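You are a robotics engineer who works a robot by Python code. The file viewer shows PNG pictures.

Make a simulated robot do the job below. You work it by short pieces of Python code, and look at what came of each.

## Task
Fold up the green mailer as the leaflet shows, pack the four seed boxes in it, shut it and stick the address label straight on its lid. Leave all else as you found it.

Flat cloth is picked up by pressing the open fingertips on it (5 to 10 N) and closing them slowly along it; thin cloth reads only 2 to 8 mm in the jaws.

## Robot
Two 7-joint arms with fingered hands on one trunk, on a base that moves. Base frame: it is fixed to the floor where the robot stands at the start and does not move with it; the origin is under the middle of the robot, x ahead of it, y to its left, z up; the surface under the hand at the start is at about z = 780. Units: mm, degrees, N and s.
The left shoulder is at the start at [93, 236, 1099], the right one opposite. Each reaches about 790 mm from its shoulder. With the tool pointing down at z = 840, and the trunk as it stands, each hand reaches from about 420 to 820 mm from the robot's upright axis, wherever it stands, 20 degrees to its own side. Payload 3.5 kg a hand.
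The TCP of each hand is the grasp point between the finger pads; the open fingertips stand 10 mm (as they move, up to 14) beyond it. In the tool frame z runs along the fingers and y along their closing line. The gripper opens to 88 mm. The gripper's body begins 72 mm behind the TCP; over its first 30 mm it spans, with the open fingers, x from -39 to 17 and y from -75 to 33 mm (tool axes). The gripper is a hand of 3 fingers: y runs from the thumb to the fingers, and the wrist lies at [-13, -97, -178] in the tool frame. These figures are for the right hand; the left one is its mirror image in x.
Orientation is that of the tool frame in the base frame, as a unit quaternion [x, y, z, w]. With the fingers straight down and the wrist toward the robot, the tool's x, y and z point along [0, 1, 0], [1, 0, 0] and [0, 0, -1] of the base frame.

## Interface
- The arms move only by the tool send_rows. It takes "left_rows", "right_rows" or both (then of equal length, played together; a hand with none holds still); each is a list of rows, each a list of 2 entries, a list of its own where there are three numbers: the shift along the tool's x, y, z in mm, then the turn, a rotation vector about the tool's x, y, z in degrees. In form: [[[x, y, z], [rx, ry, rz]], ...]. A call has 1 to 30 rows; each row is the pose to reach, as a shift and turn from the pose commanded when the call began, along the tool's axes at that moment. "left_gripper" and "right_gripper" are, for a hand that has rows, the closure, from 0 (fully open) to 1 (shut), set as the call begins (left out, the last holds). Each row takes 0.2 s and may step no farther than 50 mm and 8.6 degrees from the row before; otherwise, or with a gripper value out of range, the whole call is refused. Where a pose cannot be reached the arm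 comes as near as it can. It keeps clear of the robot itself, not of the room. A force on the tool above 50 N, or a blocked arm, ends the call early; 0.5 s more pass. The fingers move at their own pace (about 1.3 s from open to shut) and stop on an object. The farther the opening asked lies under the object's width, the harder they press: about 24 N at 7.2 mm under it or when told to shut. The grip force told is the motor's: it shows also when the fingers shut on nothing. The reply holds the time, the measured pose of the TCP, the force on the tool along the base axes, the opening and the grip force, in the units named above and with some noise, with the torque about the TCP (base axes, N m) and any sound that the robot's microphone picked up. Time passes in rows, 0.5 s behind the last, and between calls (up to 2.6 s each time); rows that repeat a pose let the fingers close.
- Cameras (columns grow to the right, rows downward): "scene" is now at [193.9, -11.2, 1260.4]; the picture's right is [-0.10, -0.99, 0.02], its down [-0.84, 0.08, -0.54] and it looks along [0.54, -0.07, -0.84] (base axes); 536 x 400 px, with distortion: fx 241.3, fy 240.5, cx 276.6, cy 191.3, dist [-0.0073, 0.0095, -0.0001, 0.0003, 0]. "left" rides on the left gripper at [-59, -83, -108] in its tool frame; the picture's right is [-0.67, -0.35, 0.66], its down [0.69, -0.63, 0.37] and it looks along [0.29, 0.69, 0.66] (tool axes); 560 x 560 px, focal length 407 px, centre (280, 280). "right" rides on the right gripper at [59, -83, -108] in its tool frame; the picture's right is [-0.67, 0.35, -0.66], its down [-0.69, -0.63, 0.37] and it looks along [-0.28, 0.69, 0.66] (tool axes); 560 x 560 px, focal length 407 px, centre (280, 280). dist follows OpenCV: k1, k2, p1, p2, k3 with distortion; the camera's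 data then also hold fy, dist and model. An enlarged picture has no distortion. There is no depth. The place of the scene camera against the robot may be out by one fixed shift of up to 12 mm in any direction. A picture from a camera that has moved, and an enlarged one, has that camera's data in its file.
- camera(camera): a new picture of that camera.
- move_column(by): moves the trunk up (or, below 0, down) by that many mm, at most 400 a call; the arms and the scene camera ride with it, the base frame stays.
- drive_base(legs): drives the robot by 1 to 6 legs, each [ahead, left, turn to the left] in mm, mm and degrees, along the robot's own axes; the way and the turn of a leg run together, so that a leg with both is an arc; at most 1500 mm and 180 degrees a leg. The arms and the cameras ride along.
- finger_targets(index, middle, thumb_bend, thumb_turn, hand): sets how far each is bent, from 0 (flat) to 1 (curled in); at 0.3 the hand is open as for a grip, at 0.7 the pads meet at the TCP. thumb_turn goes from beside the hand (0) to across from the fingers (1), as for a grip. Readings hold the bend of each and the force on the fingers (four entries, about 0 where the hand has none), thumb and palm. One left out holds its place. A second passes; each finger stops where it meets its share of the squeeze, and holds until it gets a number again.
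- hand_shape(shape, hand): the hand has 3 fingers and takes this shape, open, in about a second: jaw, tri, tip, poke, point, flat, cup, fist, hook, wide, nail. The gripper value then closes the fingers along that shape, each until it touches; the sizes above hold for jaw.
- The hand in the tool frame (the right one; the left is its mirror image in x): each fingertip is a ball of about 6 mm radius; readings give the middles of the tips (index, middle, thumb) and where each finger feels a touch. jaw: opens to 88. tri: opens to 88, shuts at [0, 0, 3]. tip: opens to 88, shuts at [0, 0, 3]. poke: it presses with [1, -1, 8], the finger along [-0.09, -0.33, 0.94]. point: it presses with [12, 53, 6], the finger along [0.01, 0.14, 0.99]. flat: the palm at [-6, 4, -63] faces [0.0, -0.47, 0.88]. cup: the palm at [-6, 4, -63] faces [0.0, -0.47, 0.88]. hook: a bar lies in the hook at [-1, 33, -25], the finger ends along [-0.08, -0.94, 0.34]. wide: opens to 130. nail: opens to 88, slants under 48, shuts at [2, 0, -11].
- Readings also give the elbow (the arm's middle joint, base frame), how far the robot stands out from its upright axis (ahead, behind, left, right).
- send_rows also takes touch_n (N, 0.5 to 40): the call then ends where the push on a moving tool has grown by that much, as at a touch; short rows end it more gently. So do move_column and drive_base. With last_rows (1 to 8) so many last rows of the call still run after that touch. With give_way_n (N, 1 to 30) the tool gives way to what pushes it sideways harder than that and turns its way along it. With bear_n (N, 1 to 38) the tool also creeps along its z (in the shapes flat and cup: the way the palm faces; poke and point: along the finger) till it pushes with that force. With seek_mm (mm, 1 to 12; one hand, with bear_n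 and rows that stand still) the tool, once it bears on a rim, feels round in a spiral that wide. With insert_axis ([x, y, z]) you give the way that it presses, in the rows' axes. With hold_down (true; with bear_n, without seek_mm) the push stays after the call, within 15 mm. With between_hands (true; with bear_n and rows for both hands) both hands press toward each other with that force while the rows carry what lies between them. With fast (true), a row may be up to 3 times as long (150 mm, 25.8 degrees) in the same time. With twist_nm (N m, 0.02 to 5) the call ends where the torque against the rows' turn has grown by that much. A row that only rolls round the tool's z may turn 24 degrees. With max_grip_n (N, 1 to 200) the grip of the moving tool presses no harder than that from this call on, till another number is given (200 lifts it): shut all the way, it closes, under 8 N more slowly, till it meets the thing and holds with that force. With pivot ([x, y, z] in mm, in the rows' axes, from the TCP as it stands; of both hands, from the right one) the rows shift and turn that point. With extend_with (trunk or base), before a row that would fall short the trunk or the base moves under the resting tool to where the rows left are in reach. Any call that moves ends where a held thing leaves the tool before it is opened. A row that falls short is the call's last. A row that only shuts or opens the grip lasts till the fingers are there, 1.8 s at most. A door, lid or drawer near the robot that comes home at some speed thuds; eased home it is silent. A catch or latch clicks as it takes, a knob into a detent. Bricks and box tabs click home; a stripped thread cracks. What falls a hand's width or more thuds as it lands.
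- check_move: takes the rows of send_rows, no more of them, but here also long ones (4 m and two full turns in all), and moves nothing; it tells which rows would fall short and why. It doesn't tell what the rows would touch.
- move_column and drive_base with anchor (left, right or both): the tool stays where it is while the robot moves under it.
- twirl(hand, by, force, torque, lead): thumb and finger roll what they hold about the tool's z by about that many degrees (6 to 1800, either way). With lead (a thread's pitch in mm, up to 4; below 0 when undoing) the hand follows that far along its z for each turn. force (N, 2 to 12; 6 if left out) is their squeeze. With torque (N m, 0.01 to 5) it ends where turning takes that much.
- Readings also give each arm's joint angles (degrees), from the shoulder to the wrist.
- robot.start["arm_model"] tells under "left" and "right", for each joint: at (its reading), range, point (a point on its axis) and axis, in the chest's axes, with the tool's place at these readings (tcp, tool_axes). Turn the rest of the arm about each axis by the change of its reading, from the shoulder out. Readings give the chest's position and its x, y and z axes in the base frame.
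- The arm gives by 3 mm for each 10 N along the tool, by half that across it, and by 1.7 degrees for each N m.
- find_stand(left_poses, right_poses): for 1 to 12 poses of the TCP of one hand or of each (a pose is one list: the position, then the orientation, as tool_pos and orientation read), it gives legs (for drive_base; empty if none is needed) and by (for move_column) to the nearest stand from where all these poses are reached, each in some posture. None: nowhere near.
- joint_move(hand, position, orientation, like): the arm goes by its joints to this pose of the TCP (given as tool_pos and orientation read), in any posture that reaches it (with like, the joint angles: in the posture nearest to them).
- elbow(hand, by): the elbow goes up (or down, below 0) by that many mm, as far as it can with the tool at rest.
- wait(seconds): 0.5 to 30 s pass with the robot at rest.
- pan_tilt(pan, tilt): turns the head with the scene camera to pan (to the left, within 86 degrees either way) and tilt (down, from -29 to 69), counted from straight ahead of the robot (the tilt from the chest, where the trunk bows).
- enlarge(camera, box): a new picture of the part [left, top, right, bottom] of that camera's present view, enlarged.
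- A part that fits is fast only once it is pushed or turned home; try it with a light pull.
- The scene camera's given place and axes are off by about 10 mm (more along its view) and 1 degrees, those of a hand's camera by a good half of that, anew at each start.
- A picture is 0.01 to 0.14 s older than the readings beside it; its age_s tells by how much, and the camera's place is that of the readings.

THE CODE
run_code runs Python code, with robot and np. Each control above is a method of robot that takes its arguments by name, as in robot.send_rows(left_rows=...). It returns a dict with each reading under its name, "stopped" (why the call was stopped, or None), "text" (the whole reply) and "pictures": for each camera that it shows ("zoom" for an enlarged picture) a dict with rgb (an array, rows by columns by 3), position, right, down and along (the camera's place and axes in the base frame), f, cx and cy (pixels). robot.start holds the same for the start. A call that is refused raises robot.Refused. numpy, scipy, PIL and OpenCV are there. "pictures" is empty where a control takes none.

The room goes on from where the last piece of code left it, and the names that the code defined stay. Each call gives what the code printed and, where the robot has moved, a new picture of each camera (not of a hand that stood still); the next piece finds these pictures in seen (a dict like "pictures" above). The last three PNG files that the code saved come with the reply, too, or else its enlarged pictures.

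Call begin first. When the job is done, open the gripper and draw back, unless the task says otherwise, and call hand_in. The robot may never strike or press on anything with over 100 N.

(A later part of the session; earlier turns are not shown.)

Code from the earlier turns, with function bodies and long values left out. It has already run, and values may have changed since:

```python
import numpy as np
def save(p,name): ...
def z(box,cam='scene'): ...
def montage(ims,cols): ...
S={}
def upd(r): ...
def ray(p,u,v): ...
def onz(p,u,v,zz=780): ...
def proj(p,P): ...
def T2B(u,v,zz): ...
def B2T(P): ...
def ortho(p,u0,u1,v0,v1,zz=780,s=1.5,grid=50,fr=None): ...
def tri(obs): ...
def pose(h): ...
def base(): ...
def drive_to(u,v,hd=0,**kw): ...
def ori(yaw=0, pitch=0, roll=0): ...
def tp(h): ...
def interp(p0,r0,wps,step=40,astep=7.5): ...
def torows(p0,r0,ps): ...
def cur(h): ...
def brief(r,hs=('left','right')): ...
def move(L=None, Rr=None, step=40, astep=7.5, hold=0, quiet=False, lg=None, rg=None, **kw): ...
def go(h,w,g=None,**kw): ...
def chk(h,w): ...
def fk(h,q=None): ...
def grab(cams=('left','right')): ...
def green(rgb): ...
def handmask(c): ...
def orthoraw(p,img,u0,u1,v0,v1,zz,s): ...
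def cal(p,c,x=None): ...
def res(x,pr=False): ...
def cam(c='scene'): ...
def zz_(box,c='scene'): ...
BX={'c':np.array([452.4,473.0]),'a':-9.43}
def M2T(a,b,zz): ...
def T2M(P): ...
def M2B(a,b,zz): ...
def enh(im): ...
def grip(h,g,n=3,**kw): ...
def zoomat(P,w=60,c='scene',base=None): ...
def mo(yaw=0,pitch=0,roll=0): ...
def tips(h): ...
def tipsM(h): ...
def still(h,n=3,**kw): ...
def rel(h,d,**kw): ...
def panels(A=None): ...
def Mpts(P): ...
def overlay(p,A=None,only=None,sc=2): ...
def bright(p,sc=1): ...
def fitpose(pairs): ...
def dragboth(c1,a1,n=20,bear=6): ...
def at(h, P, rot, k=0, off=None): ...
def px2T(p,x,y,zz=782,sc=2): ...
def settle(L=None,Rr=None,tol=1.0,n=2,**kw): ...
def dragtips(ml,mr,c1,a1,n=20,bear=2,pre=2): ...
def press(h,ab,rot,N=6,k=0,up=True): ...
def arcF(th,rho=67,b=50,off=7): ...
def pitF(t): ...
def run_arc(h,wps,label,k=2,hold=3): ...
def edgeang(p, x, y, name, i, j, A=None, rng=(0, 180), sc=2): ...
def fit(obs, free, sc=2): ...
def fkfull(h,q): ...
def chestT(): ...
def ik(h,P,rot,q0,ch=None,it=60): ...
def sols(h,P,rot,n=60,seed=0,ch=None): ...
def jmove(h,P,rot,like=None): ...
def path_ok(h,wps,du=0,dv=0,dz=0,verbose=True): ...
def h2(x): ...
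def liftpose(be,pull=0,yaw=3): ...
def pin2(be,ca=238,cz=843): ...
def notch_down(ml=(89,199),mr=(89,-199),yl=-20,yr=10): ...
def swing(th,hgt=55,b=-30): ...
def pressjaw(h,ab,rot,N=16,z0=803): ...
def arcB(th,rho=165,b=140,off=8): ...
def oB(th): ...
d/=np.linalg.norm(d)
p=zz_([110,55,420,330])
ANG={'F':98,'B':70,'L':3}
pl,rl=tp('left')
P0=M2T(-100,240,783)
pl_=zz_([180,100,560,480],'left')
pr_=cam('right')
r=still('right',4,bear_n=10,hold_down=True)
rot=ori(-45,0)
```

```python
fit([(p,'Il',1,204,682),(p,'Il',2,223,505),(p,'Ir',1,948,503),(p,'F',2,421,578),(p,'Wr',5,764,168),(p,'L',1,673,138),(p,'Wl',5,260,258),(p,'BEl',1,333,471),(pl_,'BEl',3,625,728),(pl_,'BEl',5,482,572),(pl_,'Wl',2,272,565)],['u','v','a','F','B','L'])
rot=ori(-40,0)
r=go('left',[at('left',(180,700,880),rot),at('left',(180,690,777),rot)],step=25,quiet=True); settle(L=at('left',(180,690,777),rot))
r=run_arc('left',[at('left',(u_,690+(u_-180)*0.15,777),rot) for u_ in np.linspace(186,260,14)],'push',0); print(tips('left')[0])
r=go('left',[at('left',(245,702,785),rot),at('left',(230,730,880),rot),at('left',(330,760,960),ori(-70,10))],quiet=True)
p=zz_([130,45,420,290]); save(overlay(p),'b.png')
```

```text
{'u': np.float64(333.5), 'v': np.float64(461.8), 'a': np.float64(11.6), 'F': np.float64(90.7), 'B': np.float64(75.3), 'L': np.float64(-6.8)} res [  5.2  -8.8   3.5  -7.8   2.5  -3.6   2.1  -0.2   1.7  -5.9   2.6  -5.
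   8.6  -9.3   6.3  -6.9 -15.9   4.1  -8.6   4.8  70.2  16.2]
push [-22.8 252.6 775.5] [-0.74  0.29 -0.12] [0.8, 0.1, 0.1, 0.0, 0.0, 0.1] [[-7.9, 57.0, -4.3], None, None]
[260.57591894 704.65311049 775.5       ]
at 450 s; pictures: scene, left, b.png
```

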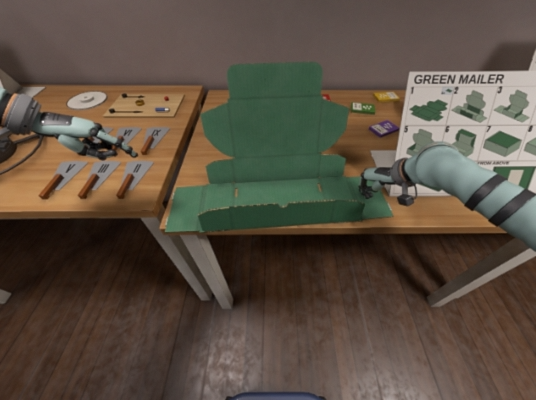

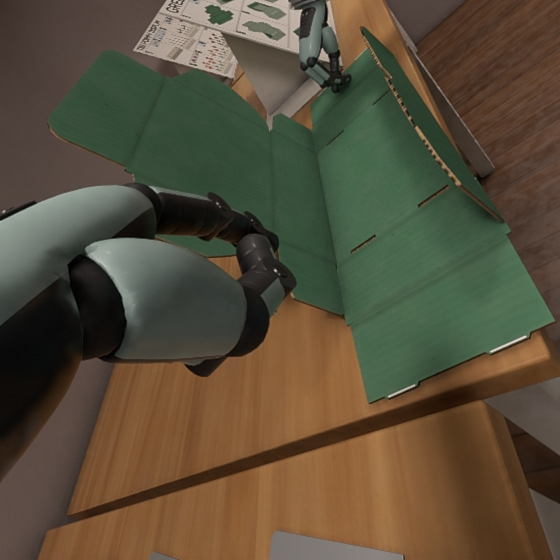

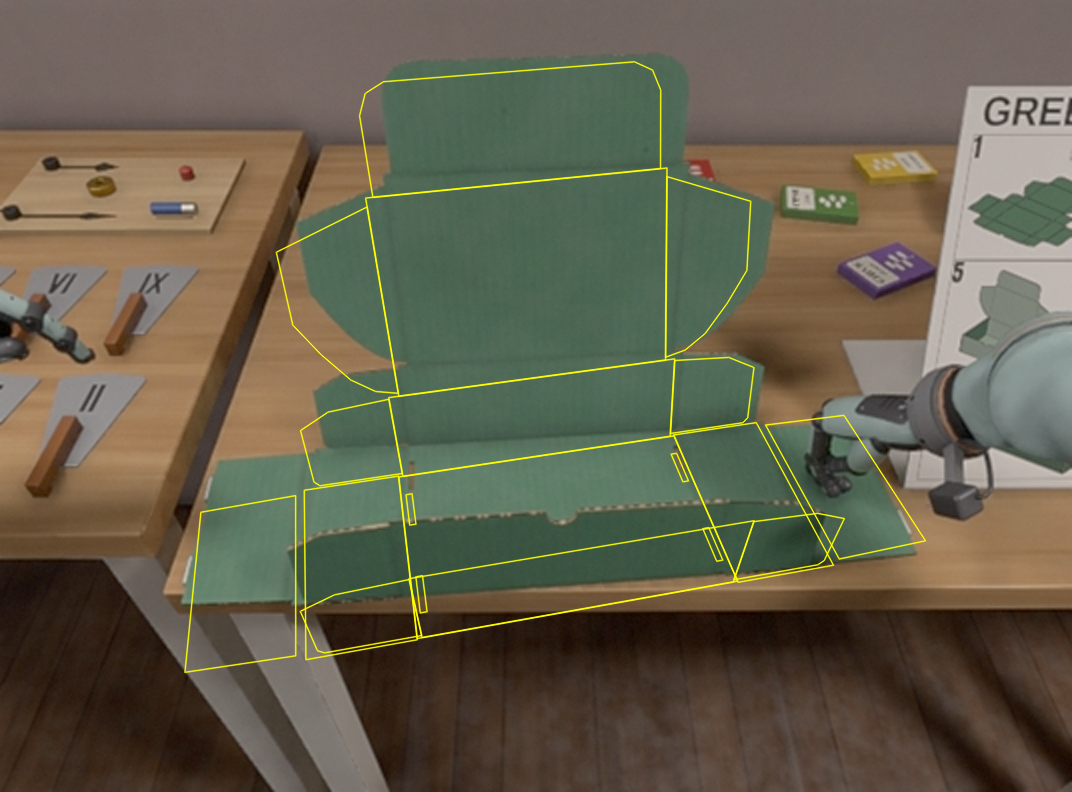

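```python
pl_=cal(seen['left'],'left'); BX['a']=4.5; BX['c']=np.array([358.,466.]); ANG['F']=98
fit([(p,'Il',1,182,603),(p,'Il',2,218,461),(p,'Ir',1,914,553),(p,'F',2,391,521),(p,'Wr',5,773,203),(p,'Wl',5,297,225),(pl_,'Il',1,554,321,1),(pl_,'Il',2,369,403,1),(pl_,'BEl',3,291,297,1),(pl_,'L',2,129,174,1),(pl_,'F',2,459,184,1)],['u','v','a','F','B','L'])
r=still('right',8,bear_n=28,hold_down=True)
upd(robot.hand_shape(shape='jaw',hand='left'))
for i in range(3): r=upd(robot.finger_targets(hand='left',index=0.07,middle=0.06,thumb_bend=1,thumb_turn=0))
print(S['left_fingertips'])
def oB(th): return mo(-85,np.interp(th,[60,100,140],[25,20,5]))
wl=[at('left',arcB(62,212,215),oB(62),0),at('left',arcB(62,212,90),oB(62),0)]+[at('left',arcB(t,212,90),oB(t),0) for t in (90,115,140)]
path_ok('left',wl); chk('left',wl); save(overlay(pl_),'a.png')
```

```text
{'u': np.float64(346.8), 'v': np.float64(463.6), 'a': np.float64(3.5), 'F': np.float64(214.1), 'B': np.float64(63.6), 'L': np.float64(12.0)} res [  0.    2.1   1.9   0.4   7.    8.2  12.3  21.8   3.3   2.4   5.5  -2.
   8.8  -5.3   2.4  -6.5   1.9   1.   -0.3  -0.1 -20.4  46.1]
right p [372.8 238.8 782.5] z [ 0.01 -0.   -1.  ] y [0.77 0.64 0.01] F [ 3.6  0.3 29.1] gap 0.0 ff [27.4, 9.2, 0.0, 0.1, 0.0, 0.1] elb [ 44.  40. 984.]
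   left_mean force : [-0.1, -0.13, 0.16]
   right_mean force : [3.33, -1.85, 24.53]
   right_still pressing with : 28
   right_touch : [[4.3, -4.1, -3.8], [-13.9, -12.2, 0.0], None]
   right joints allow a turn about the tool's z of : [150.0, -70.0]
[[-8.9, 74.7, -14.0], [10.5, 81.6, -10.1], [-32.8, 36.3, -44.9]]
False [  90.   37.   37.    2.   76. -109.  -64.] margin 0.0 elb [ 132.  808. 1037.]
False [ 93.  26.  59.   2.  48. -97. -63.] margin 0.0 elb [ 145.  741. 1040.]
False [  97.   11.  -98.    2. -122. -154.  -28.] margin 0.0 elb [ 138.  647. 1042.]
False [ 109.   19.  -71.    2. -106. -164.   41.] margin 0.0 elb [ 145.  665. 1131.]
True [ 133.   61. -140.  103. -164.  -35.  -86.] margin 0.0 elb [  69.  857. 1252.]
left hand would fall short: row 1, 2, 3 (row 1: the arm is stretched; short by 99.0 mm and 9.0 degrees; another posture of the arm reaches the last pose; with extend_with the robot looks for a place from which the rows are in reach)
left fingertips at the last pose, as now bent (base frame): [[441.0, 418.0, 923.0], [458.0, 407.0, 920.0], [427.0, 463.0, 951.0]]
at 456 s; pictures: scene, left, a.png
```

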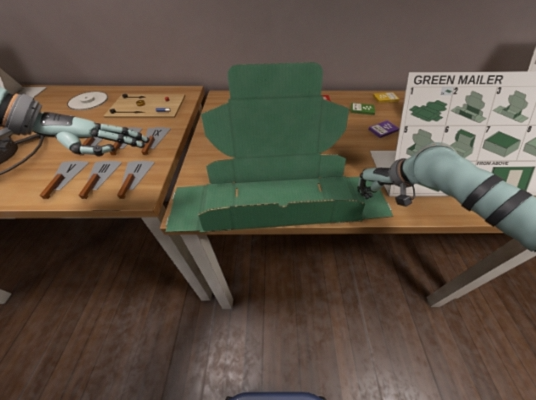

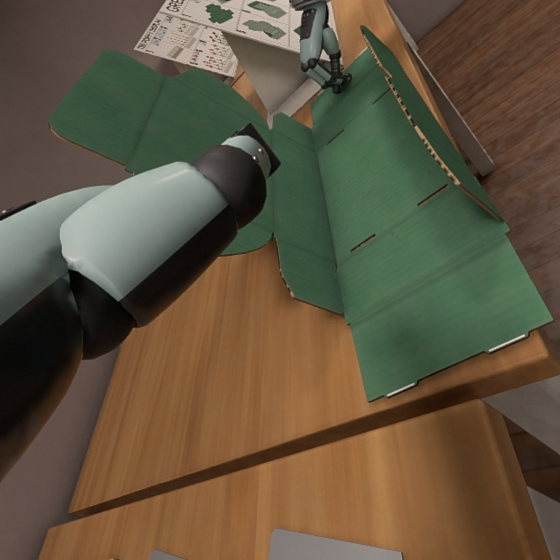

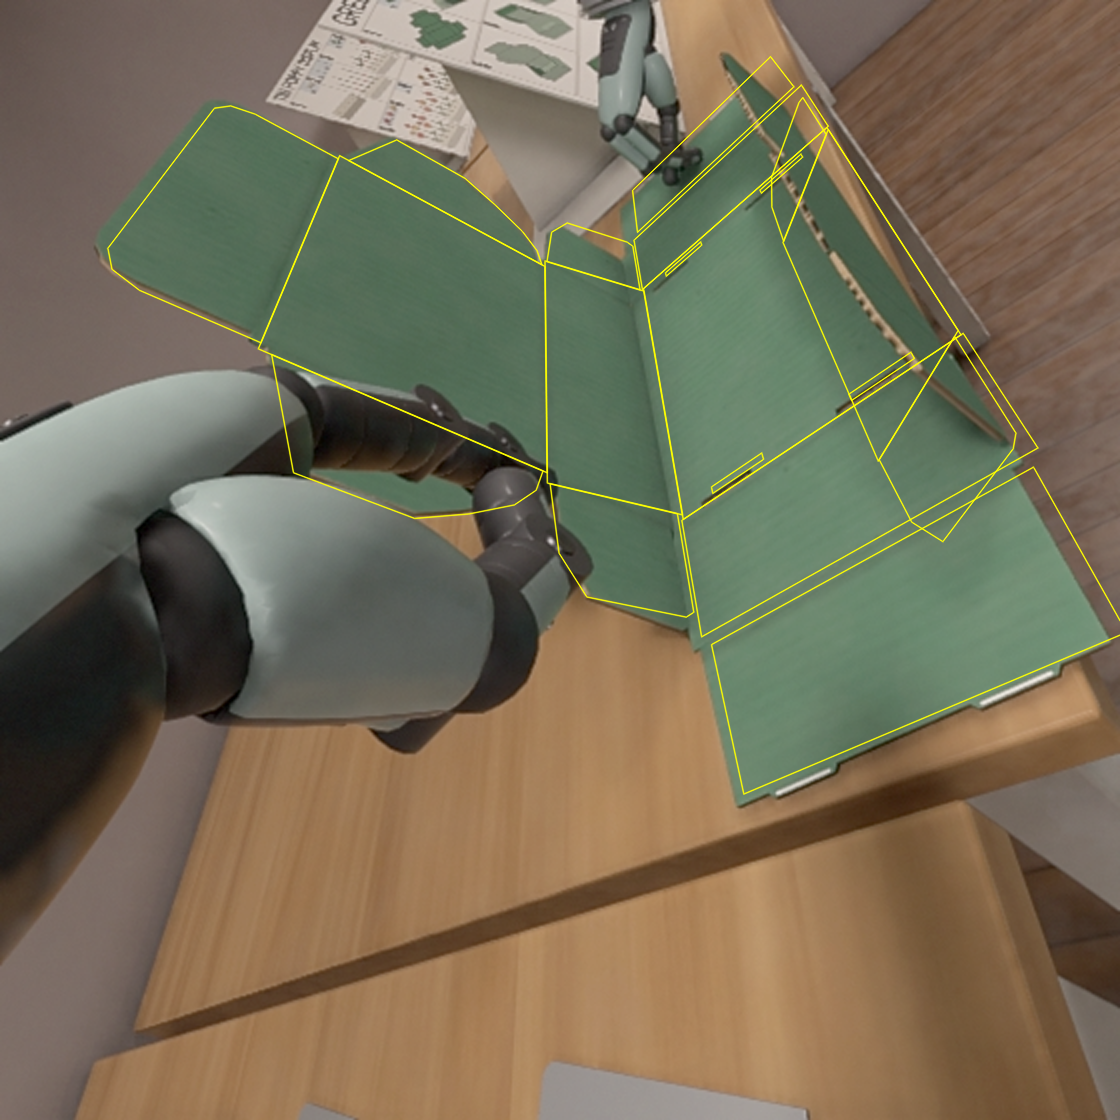

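```python
ANG['F']=98
fit([(p,'Il',1,182,603),(p,'Il',2,218,461),(p,'Ir',1,914,553),(p,'F',2,391,521),(p,'Wr',5,773,203),(p,'Wl',5,297,225),(pl_,'Il',1,554,321,1),(pl_,'Il',2,369,403,1),(pl_,'BEl',3,291,297,1),(pl_,'L',2,129,174,1),(pl_,'FEl',3,459,184,1)],['u','v','a','F','B','L'])
go('left',((270,800,990),ori(-75,15)),quiet=True)
r=upd(robot.drive_base(legs=[[115,0,0],[0,0,-14]],anchor='right')); print(base(),r['stopped'])
r=still('right',6,bear_n=28,hold_down=True); upd(robot.pan_tilt(pan=12,tilt=38))
wl=[at('left',arcB(60,212,215),oB(62),0),at('left',arcB(60,212,90),oB(62),0)]+[at('left',arcB(t,212,90),oB(t),0) for t in (90,115,140)]
path_ok('left',wl); chk('left',wl); print(tipsM('left'))
```

```text
{'u': np.float64(356.3), 'v': np.float64(467.1), 'a': np.float64(4.5), 'F': np.float64(97.8), 'B': np.float64(73.3), 'L': np.float64(2.0)} res [-0.3 -0.5 -0.  -1.4  2.3  0.3 -0.3  0.9  0.3 -0.8  0.8 -2.8  2.3 -0.
 -1.3  0.4  1.7  1.7 -4.4 -2.2 -1.5 -1.2]
(array([-130.45401411,  481.41408393]), np.float64(-14.100000000000001)) None
right p [373.  238.9 782.4] z [ 0.01 -0.   -1.  ] y [0.76 0.65 0.01] F [ 1.3 -4.3 27.9] gap 0.0 ff [22.6, 10.8, 0.1, 0.0, 0.0, 0.0] elb [ 66.   5. 962.]
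   left_mean force : [0.07, -0.2, 0.14]
   right_mean force : [-0.58, -3.58, 27.99]
   right_still pressing with : 28
   right_touch : [[3.9, -5.7, -4.0], [-12.1, -11.5, 0.0], None]
   right joints allow a turn about the tool's z of : [110.0, -240.0]
True [  50.   66.  -11.   52.  155. -106.  -45.] margin 9.0 elb [ 229.  888. 1006.]
True [ 53.  59. -16.  66. 141. -88. -39.] margin 23.0 elb [246. 857. 986.]
True [ 36.  74.  -8. 100. 139. -74. -26.] margin 25.0 elb [ 183.  930. 1010.]
True [ 18.  85.   2. 122. 134. -64. -19.] margin 22.0 elb [ 132.  967. 1050.]
True [  2.  92.   8. 138. 120. -55.  -9.] margin 6.0 elb [ 105.  979. 1087.]
every row is in reach
left fingertips at the last pose, as now bent (base frame): [[450.0, 416.0, 923.0], [466.0, 405.0, 919.0], [434.0, 461.0, 950.0]]
[[  95.6  119.7 1024. ]
 [ 113.9  111.3 1021.5]
 [  74.   166.7 1043.3]]
at 465 s; pictures: scene, left
```

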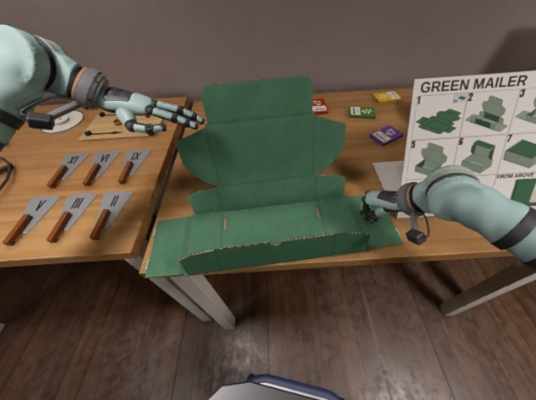

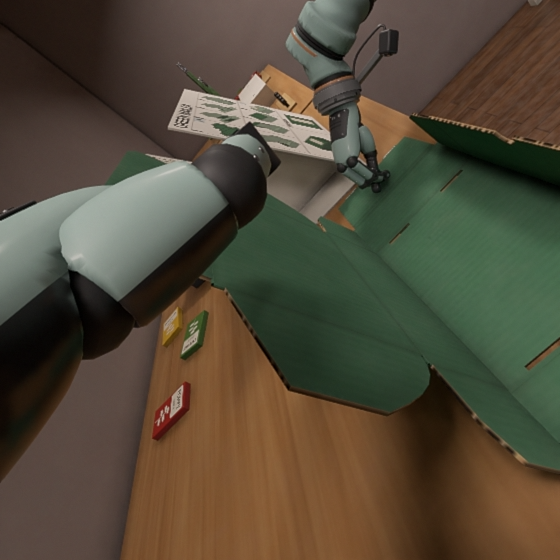

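```python
pl,rl=tp('left')
r=go('left',[(pl+[0,90,0],rl)]+wl[:2],step=25,quiet=True); print(tipsM('left'))
for ths in ([70,78,86,94,102],[108,114,120],[125,130],[134,138]):
    r=run_arc('left',[at('left',arcB(t,212,90),oB(t),0) for t in ths],ths[-1],0)
p=zz_([130,100,420,310]); save(overlay(p,{'F':97,'B':133,'L':8}),'b.png')
pl_=cam('left'); save(overlay(pl_,{'F':97,'B':133,'L':8}),'a.png')
```

```text
[[190.   89.6 959.7]
 [209.4  83.7 958.5]
 [161.4 135.4 971.1]]
102 [ 42.6  91.5 992. ] [-0.15  0.4   0.36] [0.1, 0.0, 0.0, 0.0, 0.1, 0.0] None
120 [-20.6  92.6 966.1] [0.24 0.16 0.1 ] [0.6, 0.0, 0.1, 0.0, 0.0, 0.0] [[-10.7, 72.6, -9.1], None, None]
130 [-49.4  80.8 959.1] [0.21 0.38 0.32] [0.5, 0.0, 0.0, 0.1, 0.0, 0.0] [[-8.2, 80.1, -18.9], None, None]
138 [-72.4  86.2 931.6] [ 0.65 -0.53  0.88] [0.0, 1.0, 0.1, 0.0, 0.0, 0.0] [None, [5.0, 80.3, -5.6], None]
at 475 s; pictures: scene, left, b.png, a.png
```

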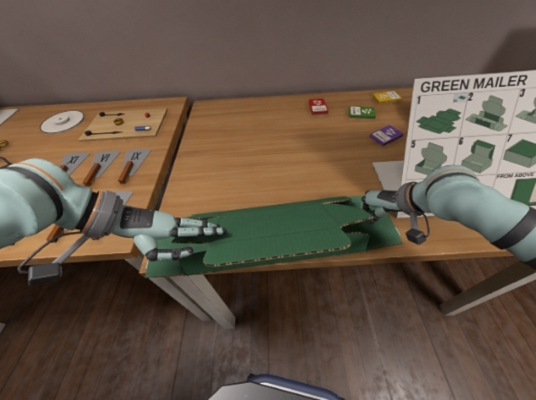

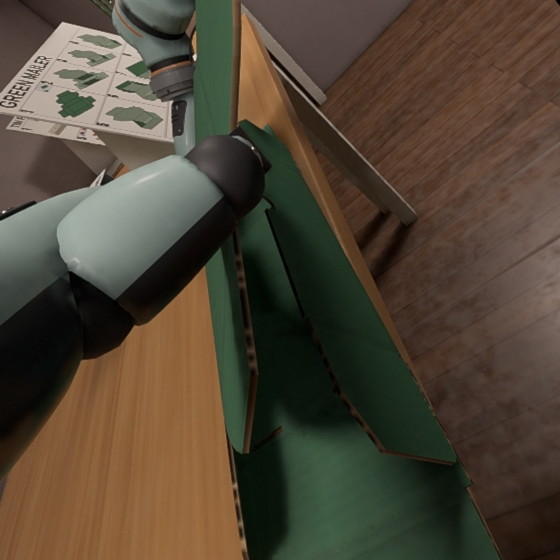

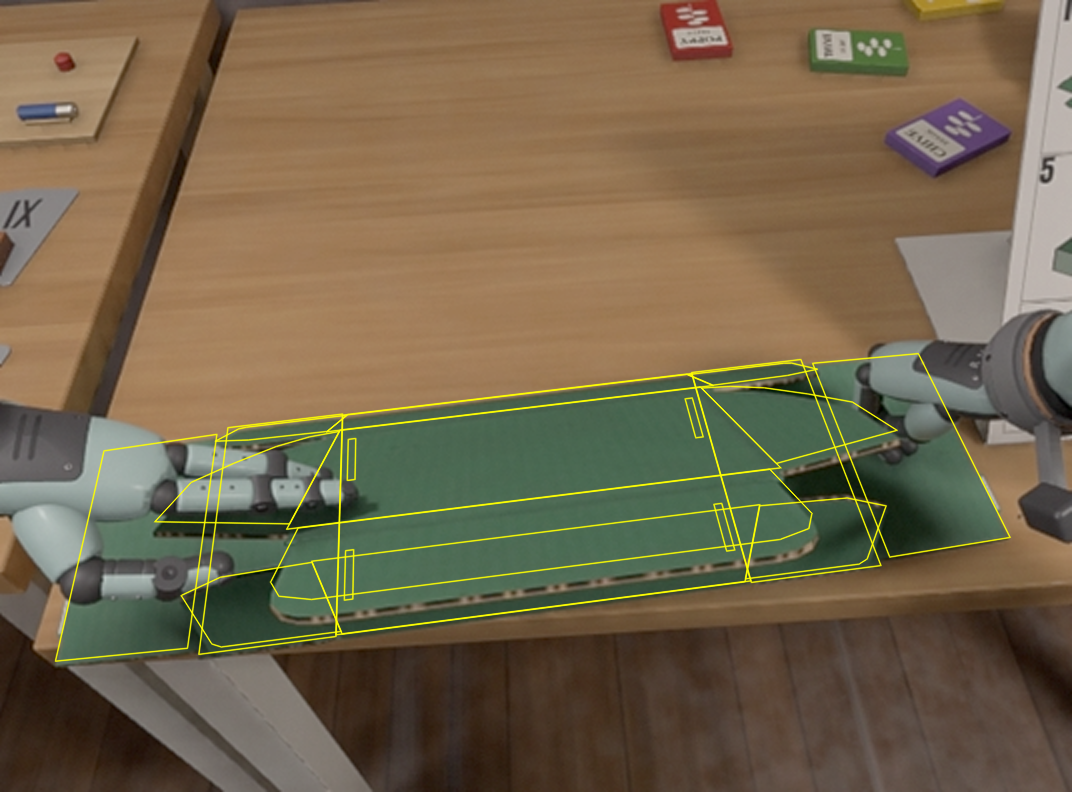

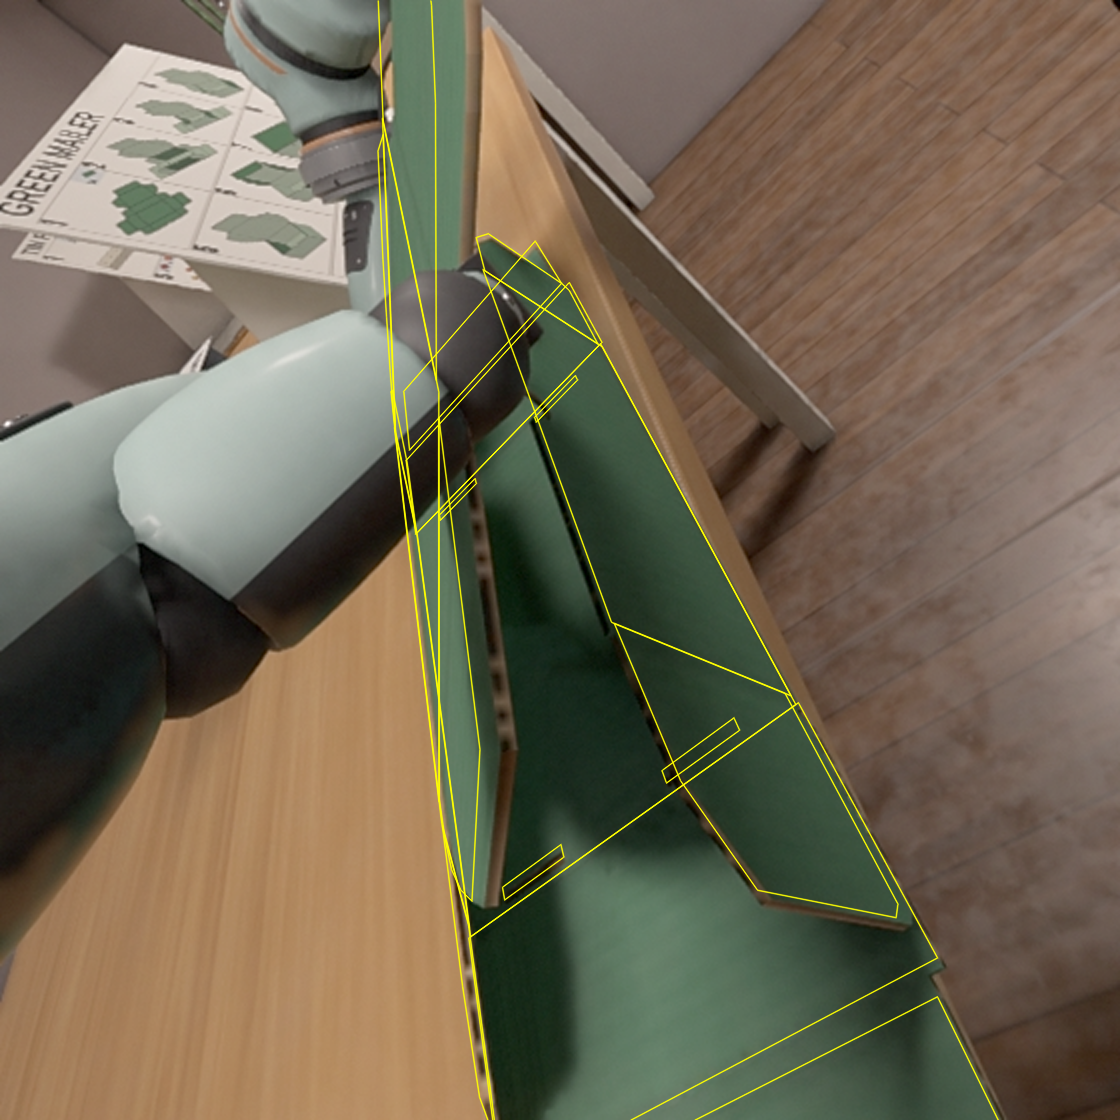

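```python
r=run_arc('left',[at('left',arcB(t,212,88),oB(t),0) for t in (141,)],141,0,hold=6)
r=run_arc('left',[at('left',arcB(t,212,90),oB(t),0) for t in (136,130,124,118,112,106,100,96,92,88,84,80,75,70)],70,0)
r=go('left',[at('left',arcB(70,212,220),oB(70),0),((400,800,1000),ori(-75,15))],step=25,quiet=True)
p=zz_([130,45,420,290]); save(overlay(p,{'F':97,'B':90,'L':3}),'b.png')
pl_=cam('left'); save(overlay(pl_,{'F':97,'B':90,'L':3}),'a.png')
```

```text
141 [-84.6  89.2 922. ] [0.78 0.16 0.83] [0.0, 1.4, 0.0, 0.0, 0.1, 0.0] [None, [7.7, 84.3, -7.0], None]
70 [159.8  88.6 976.3] [ 0.04  0.06 -0.01] [0.0, 0.0, 0.0, 0.1, 0.0, 0.0] None
at 484 s; pictures: scene, left, b.png, a.png
```

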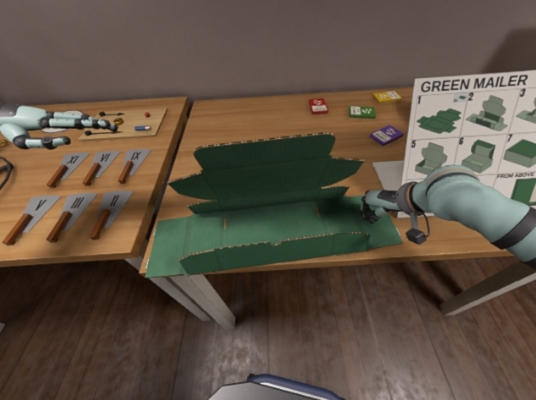

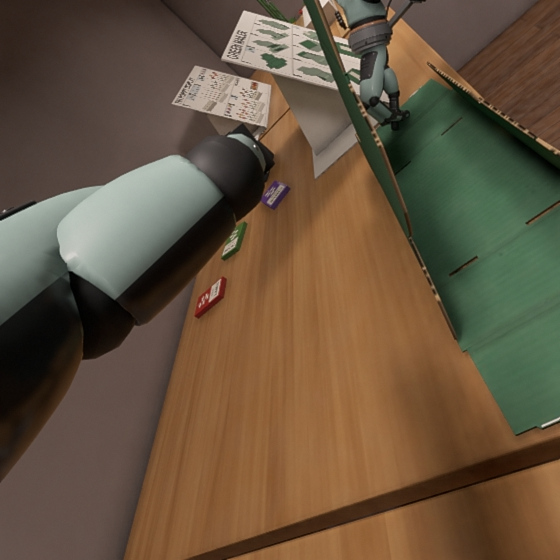

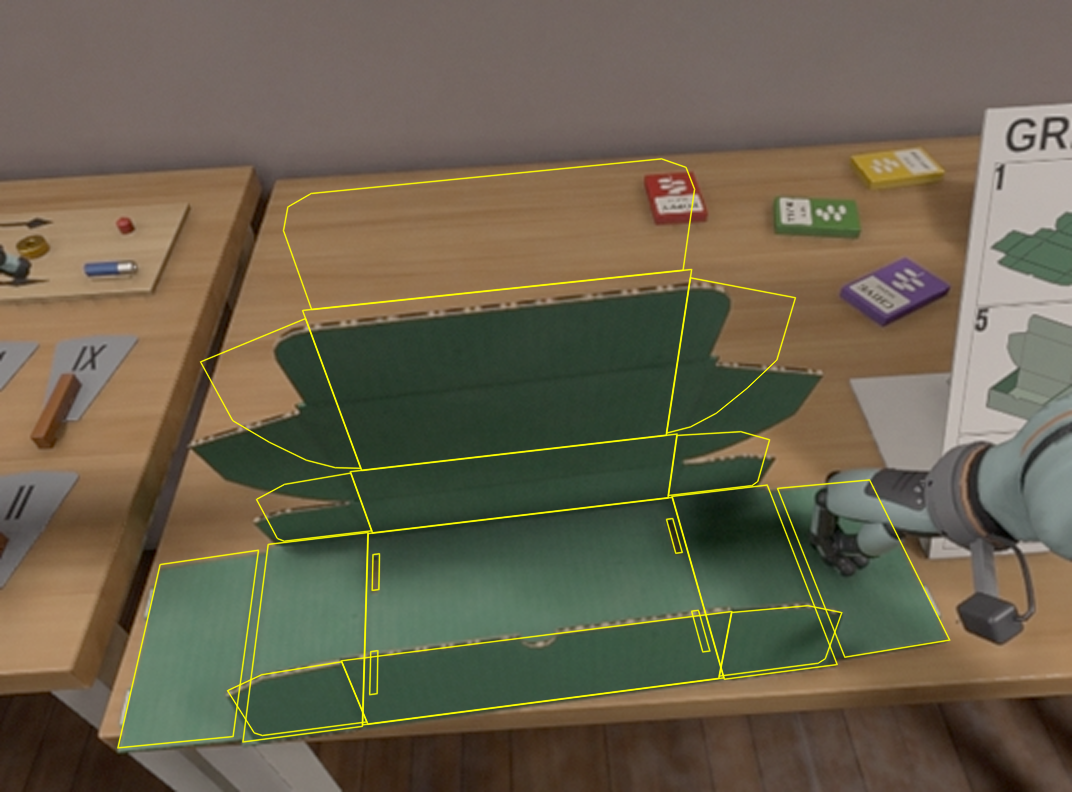

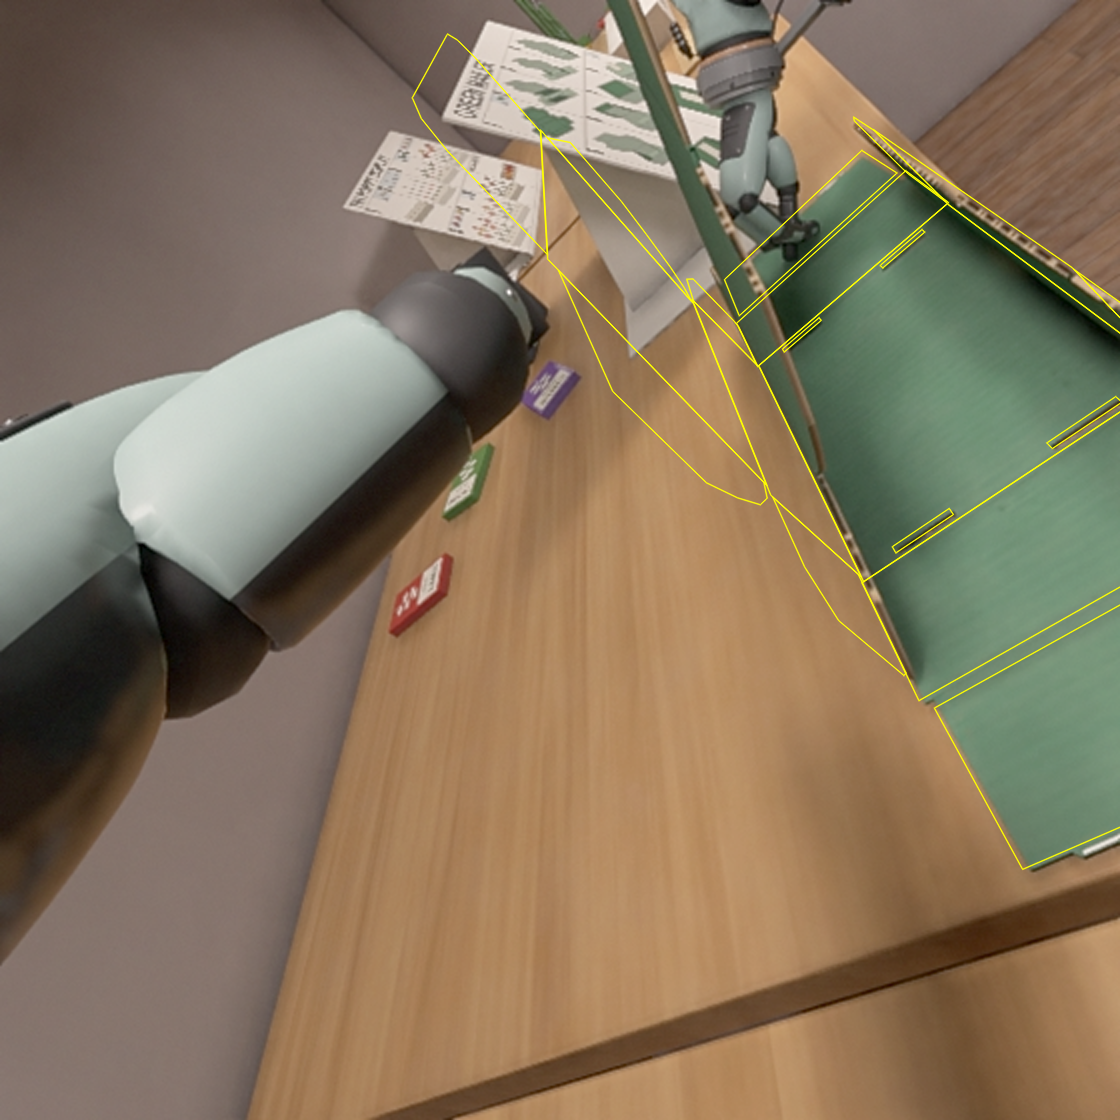

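```python
upd(robot.hand_shape(shape='point',hand='left')); upd(robot.wait(seconds=1.0)); print(S['left_fingertips'])
def oP(pitch=33,yaw=-88): return mo(yaw,pitch)
wl=[at('left',arcB(125,160,230,-8),oP(20)),at('left',arcB(125,160,155,-8),oP(20))]+[at('left',arcB(t,160,155,-8),oP(20)) for t in (118,112,106,100,95,90,86,83)]
path_ok('left',[wl[0],wl[1],wl[-1]])
r=go('left',wl[:2],step=25,quiet=True)
r=run_arc('left',wl[2:],83,0)
r=go('left',[at('left',arcB(t,160,155,-8),oP(20)) for t in (88,93,98,104)]+[at('left',arcB(104,160,240,-8),oP(20))],step=25,quiet=True)
p=zz_([130,45,420,290]); save(overlay(p,{'F':97,'B':90,'L':0}),'b.png')
pl_=cam('left'); save(overlay(pl_,{'F':97,'B':90,'L':0}),'a.png')
```

```text
[[-12.1, 53.1, -0.1], [8.3, -6.0, -47.8], [-15.3, 26.3, -23.2]]
True [ -4.  63.  27. 110. 146. -94. -33.] margin 18.0 elb [ 50. 968. 952.]
True [  5.  63.  16. 117. 135. -83. -26.] margin 27.0 elb [ 83. 954. 941.]
True [ 31.  67.   1.  92. 142. -91. -29.] margin 22.0 elb [175. 924. 974.]
83 [ 91.1 154.7 940. ] [-0.24 -0.24  0.26] [0.3, 0.0, 0.0, 0.0, 0.0, 0.0] None
at 493 s; pictures: scene, left, b.png, a.png
```

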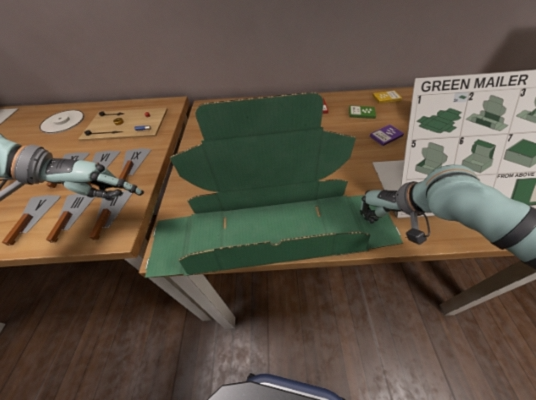

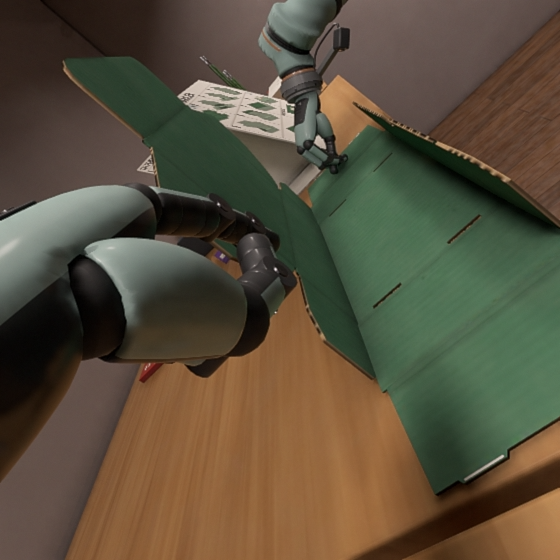

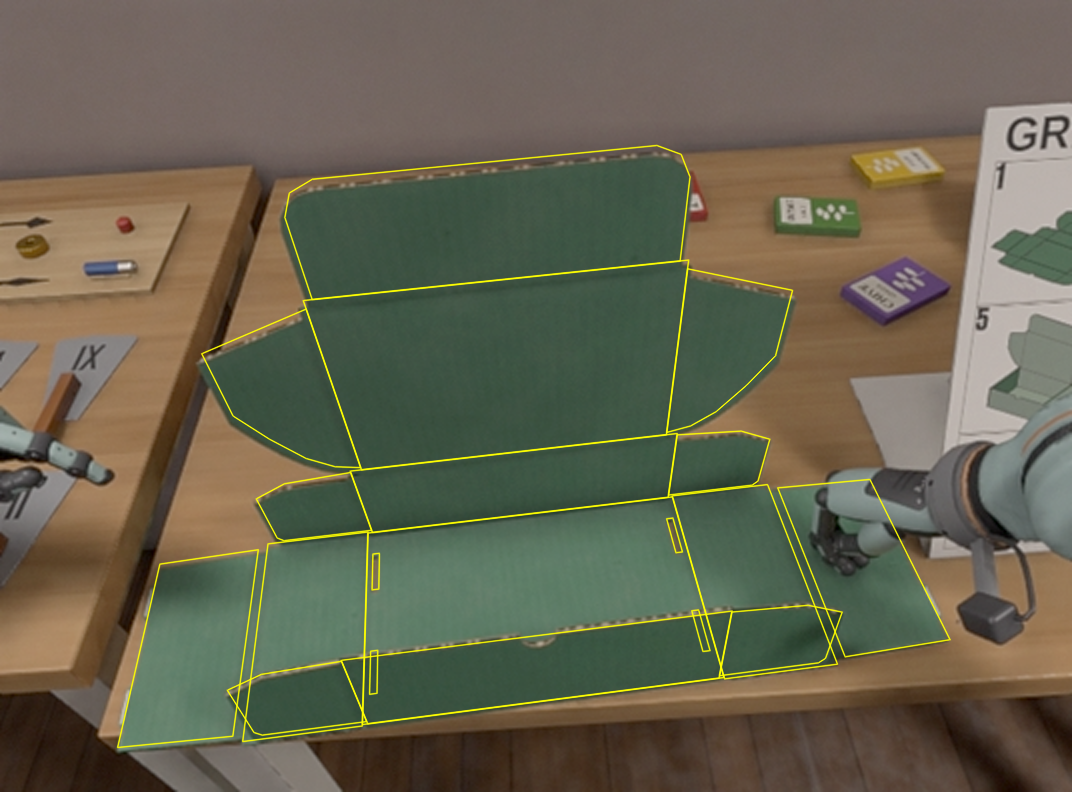

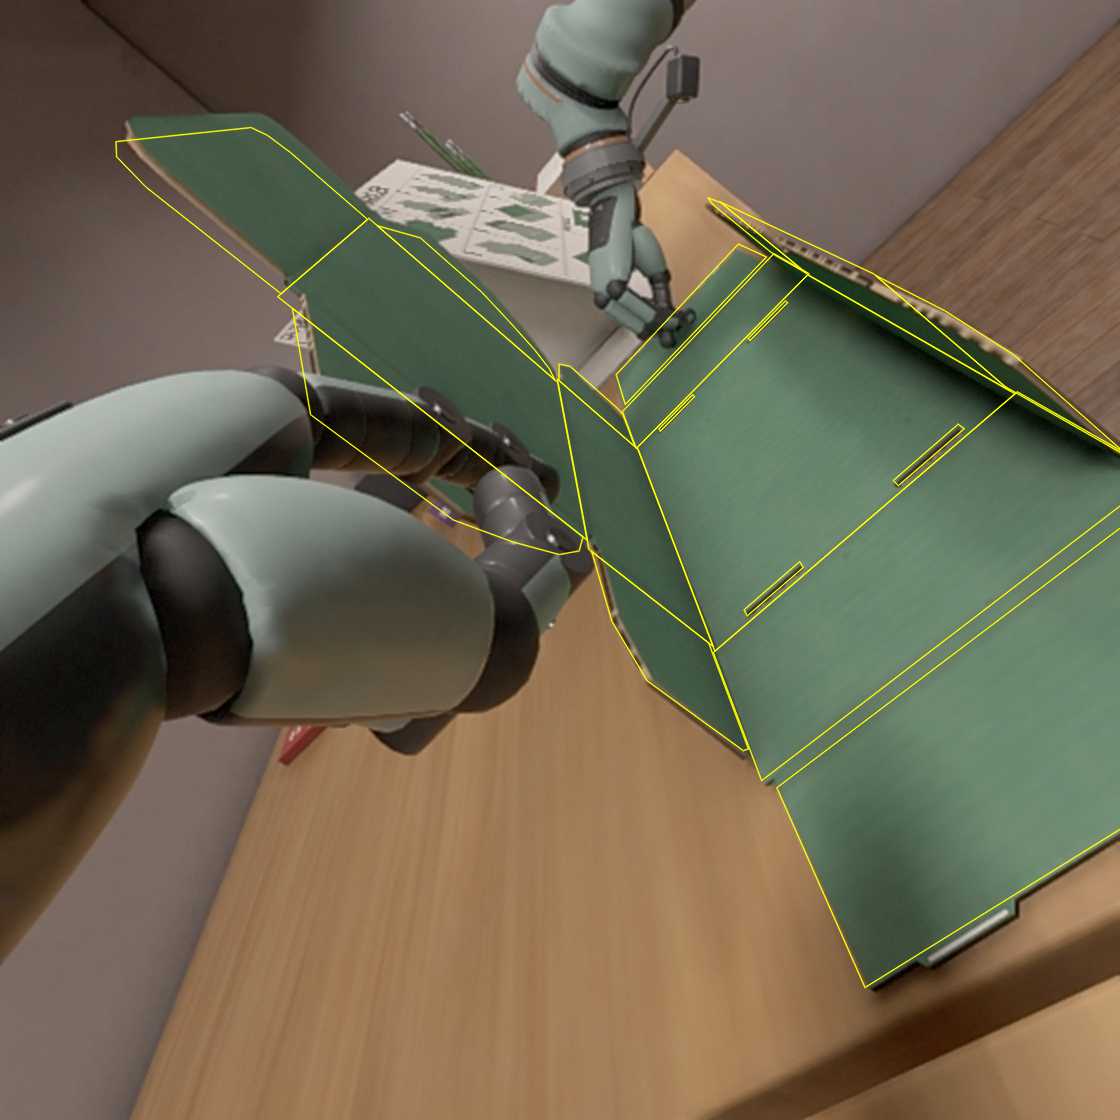

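```python
ANG={'F':97,'B':89,'L':4}
def earP(fb,s,ph,rho=58,zz=822,off=7.5):
    # fb=+1 back, -1 front; s=+1 left, -1 right
    t=np.radians(ph); return M2T(fb*(77.5-rho*np.sin(t)+off*np.cos(t)),s*(118+rho*np.cos(t)+off*np.sin(t)),zz)
oe=mo(-85,31)
wl=[at('left',M2T(105,245,930),oe),at('left',M2T(105,225,822),oe),at('left',earP(1,1,-15),oe)]
path_ok('left',wl+[at('left',earP(1,1,t),oe) for t in (45,90,135)])
r=go('left',wl,step=20,quiet=True); settle(L=wl[-1]); print(tipsM('left'))
for phs in ([-5,5,15,25,35,45],[55,65,75,85,95]):
    r=run_arc('left',[at('left',earP(1,1,t),oe) for t in phs],phs[-1],0)
p=zz_([130,120,330,290]); save(overlay(p,{**ANG,'BEl':95}),'b.png')
```

```text
True [  23.   64.   11.   77.  155. -100.  -42.] margin 9.0 elb [146. 933. 955.]
True [ 23.  53.   8.  70. 146. -98. -54.] margin 18.0 elb [144. 900. 903.]
True [ 23.  49.   6.  78. 139. -90. -51.] margin 25.0 elb [144. 887. 889.]
True [ 11.  49.   9.  94. 136. -84. -49.] margin 28.0 elb [ 91. 907. 879.]
True [ 10.  46.   6. 102. 129. -78. -45.] margin 35.0 elb [ 81. 900. 867.]
True [ 16.  44.   1. 102. 123. -74. -42.] margin 41.0 elb [105. 880. 859.]
[[101.3 173.  822. ]
 [114.3 249.9 832.5]
 [ 94.7 207.4 828.1]]
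45 [ 43.3 166.5 822.7] [3.2  2.96 1.68] [3.9, 0.0, 0.1, 0.0, 0.0, 0.0] [[-15.8, 55.9, 4.1], None, None]
95 [ 20.4 127.7 819.3] [ 2.46 10.25  5.14] [12.5, 0.0, 0.0, 0.0, 2.4, 0.1] [[-14.2, 48.7, 6.2], None, [-18.6, 4.1, -19.0]]
at 501 s; pictures: scene, left, b.png
```

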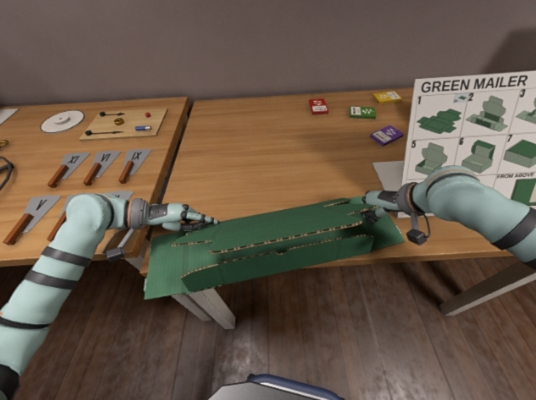

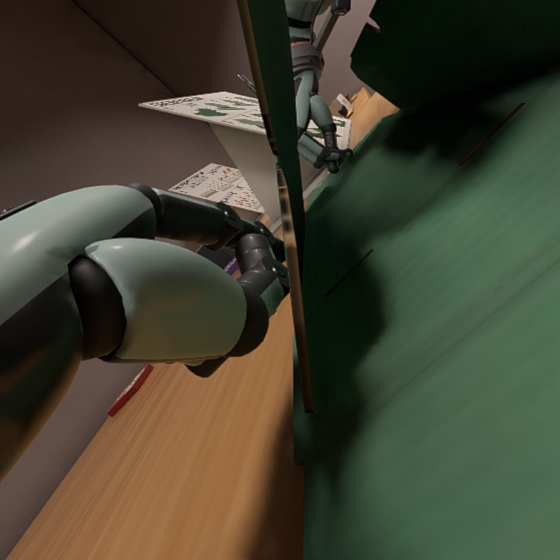

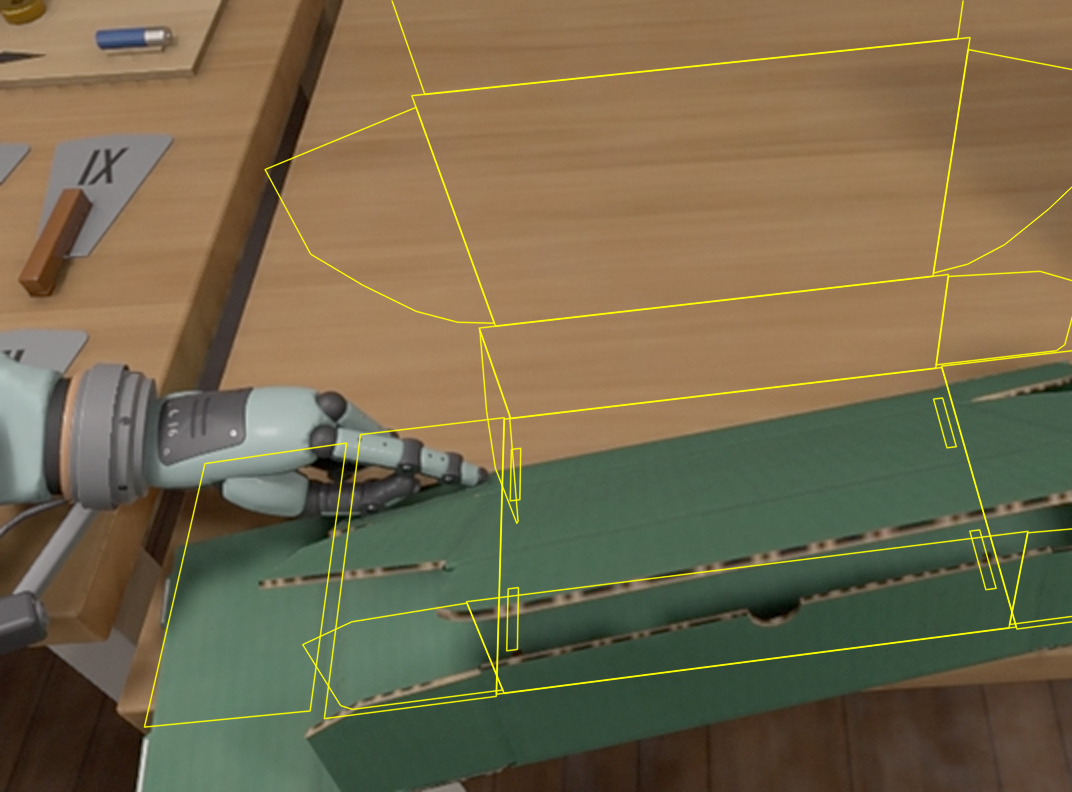

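```python
r=go('left',[at('left',M2T(30,150,826),oe),at('left',M2T(55,185,828),oe),at('left',M2T(85,215,830),oe),at('left',M2T(95,260,860),oe),at('left',M2T(60,270,940),oP(20))],step=12,hold=2)
p=zz_([130,45,420,310]); save(overlay(p,{'F':97,'B':107,'L':5}),'b.png')
pl_=cam('left'); save(bright(pl_,2),'a.png')
```

```text
left p [399.5 779.4 926.3] z [ 0.04 -0.32 -0.95] y [ 0.1  -0.94  0.32] F [ 0.1 -0.8 -0.4] gap 80.5 ff [0.0, 0.1, 0.1, 0.0, 0.1, 0.1] elb [119. 959. 992.]
   left_mean force : [-0.04, -0.16, -0.07]
   right_mean force : [-2.63, -1.76, 27.71]
   right_still pressing with : 28
   right_touch : [[3.4, -7.6, -3.8], [-11.6, -12.2, -1.3], None]
   left joints allow a turn about the tool's z of : [10.0, -200.0]
at 507 s; pictures: scene, left, b.png, a.png
```

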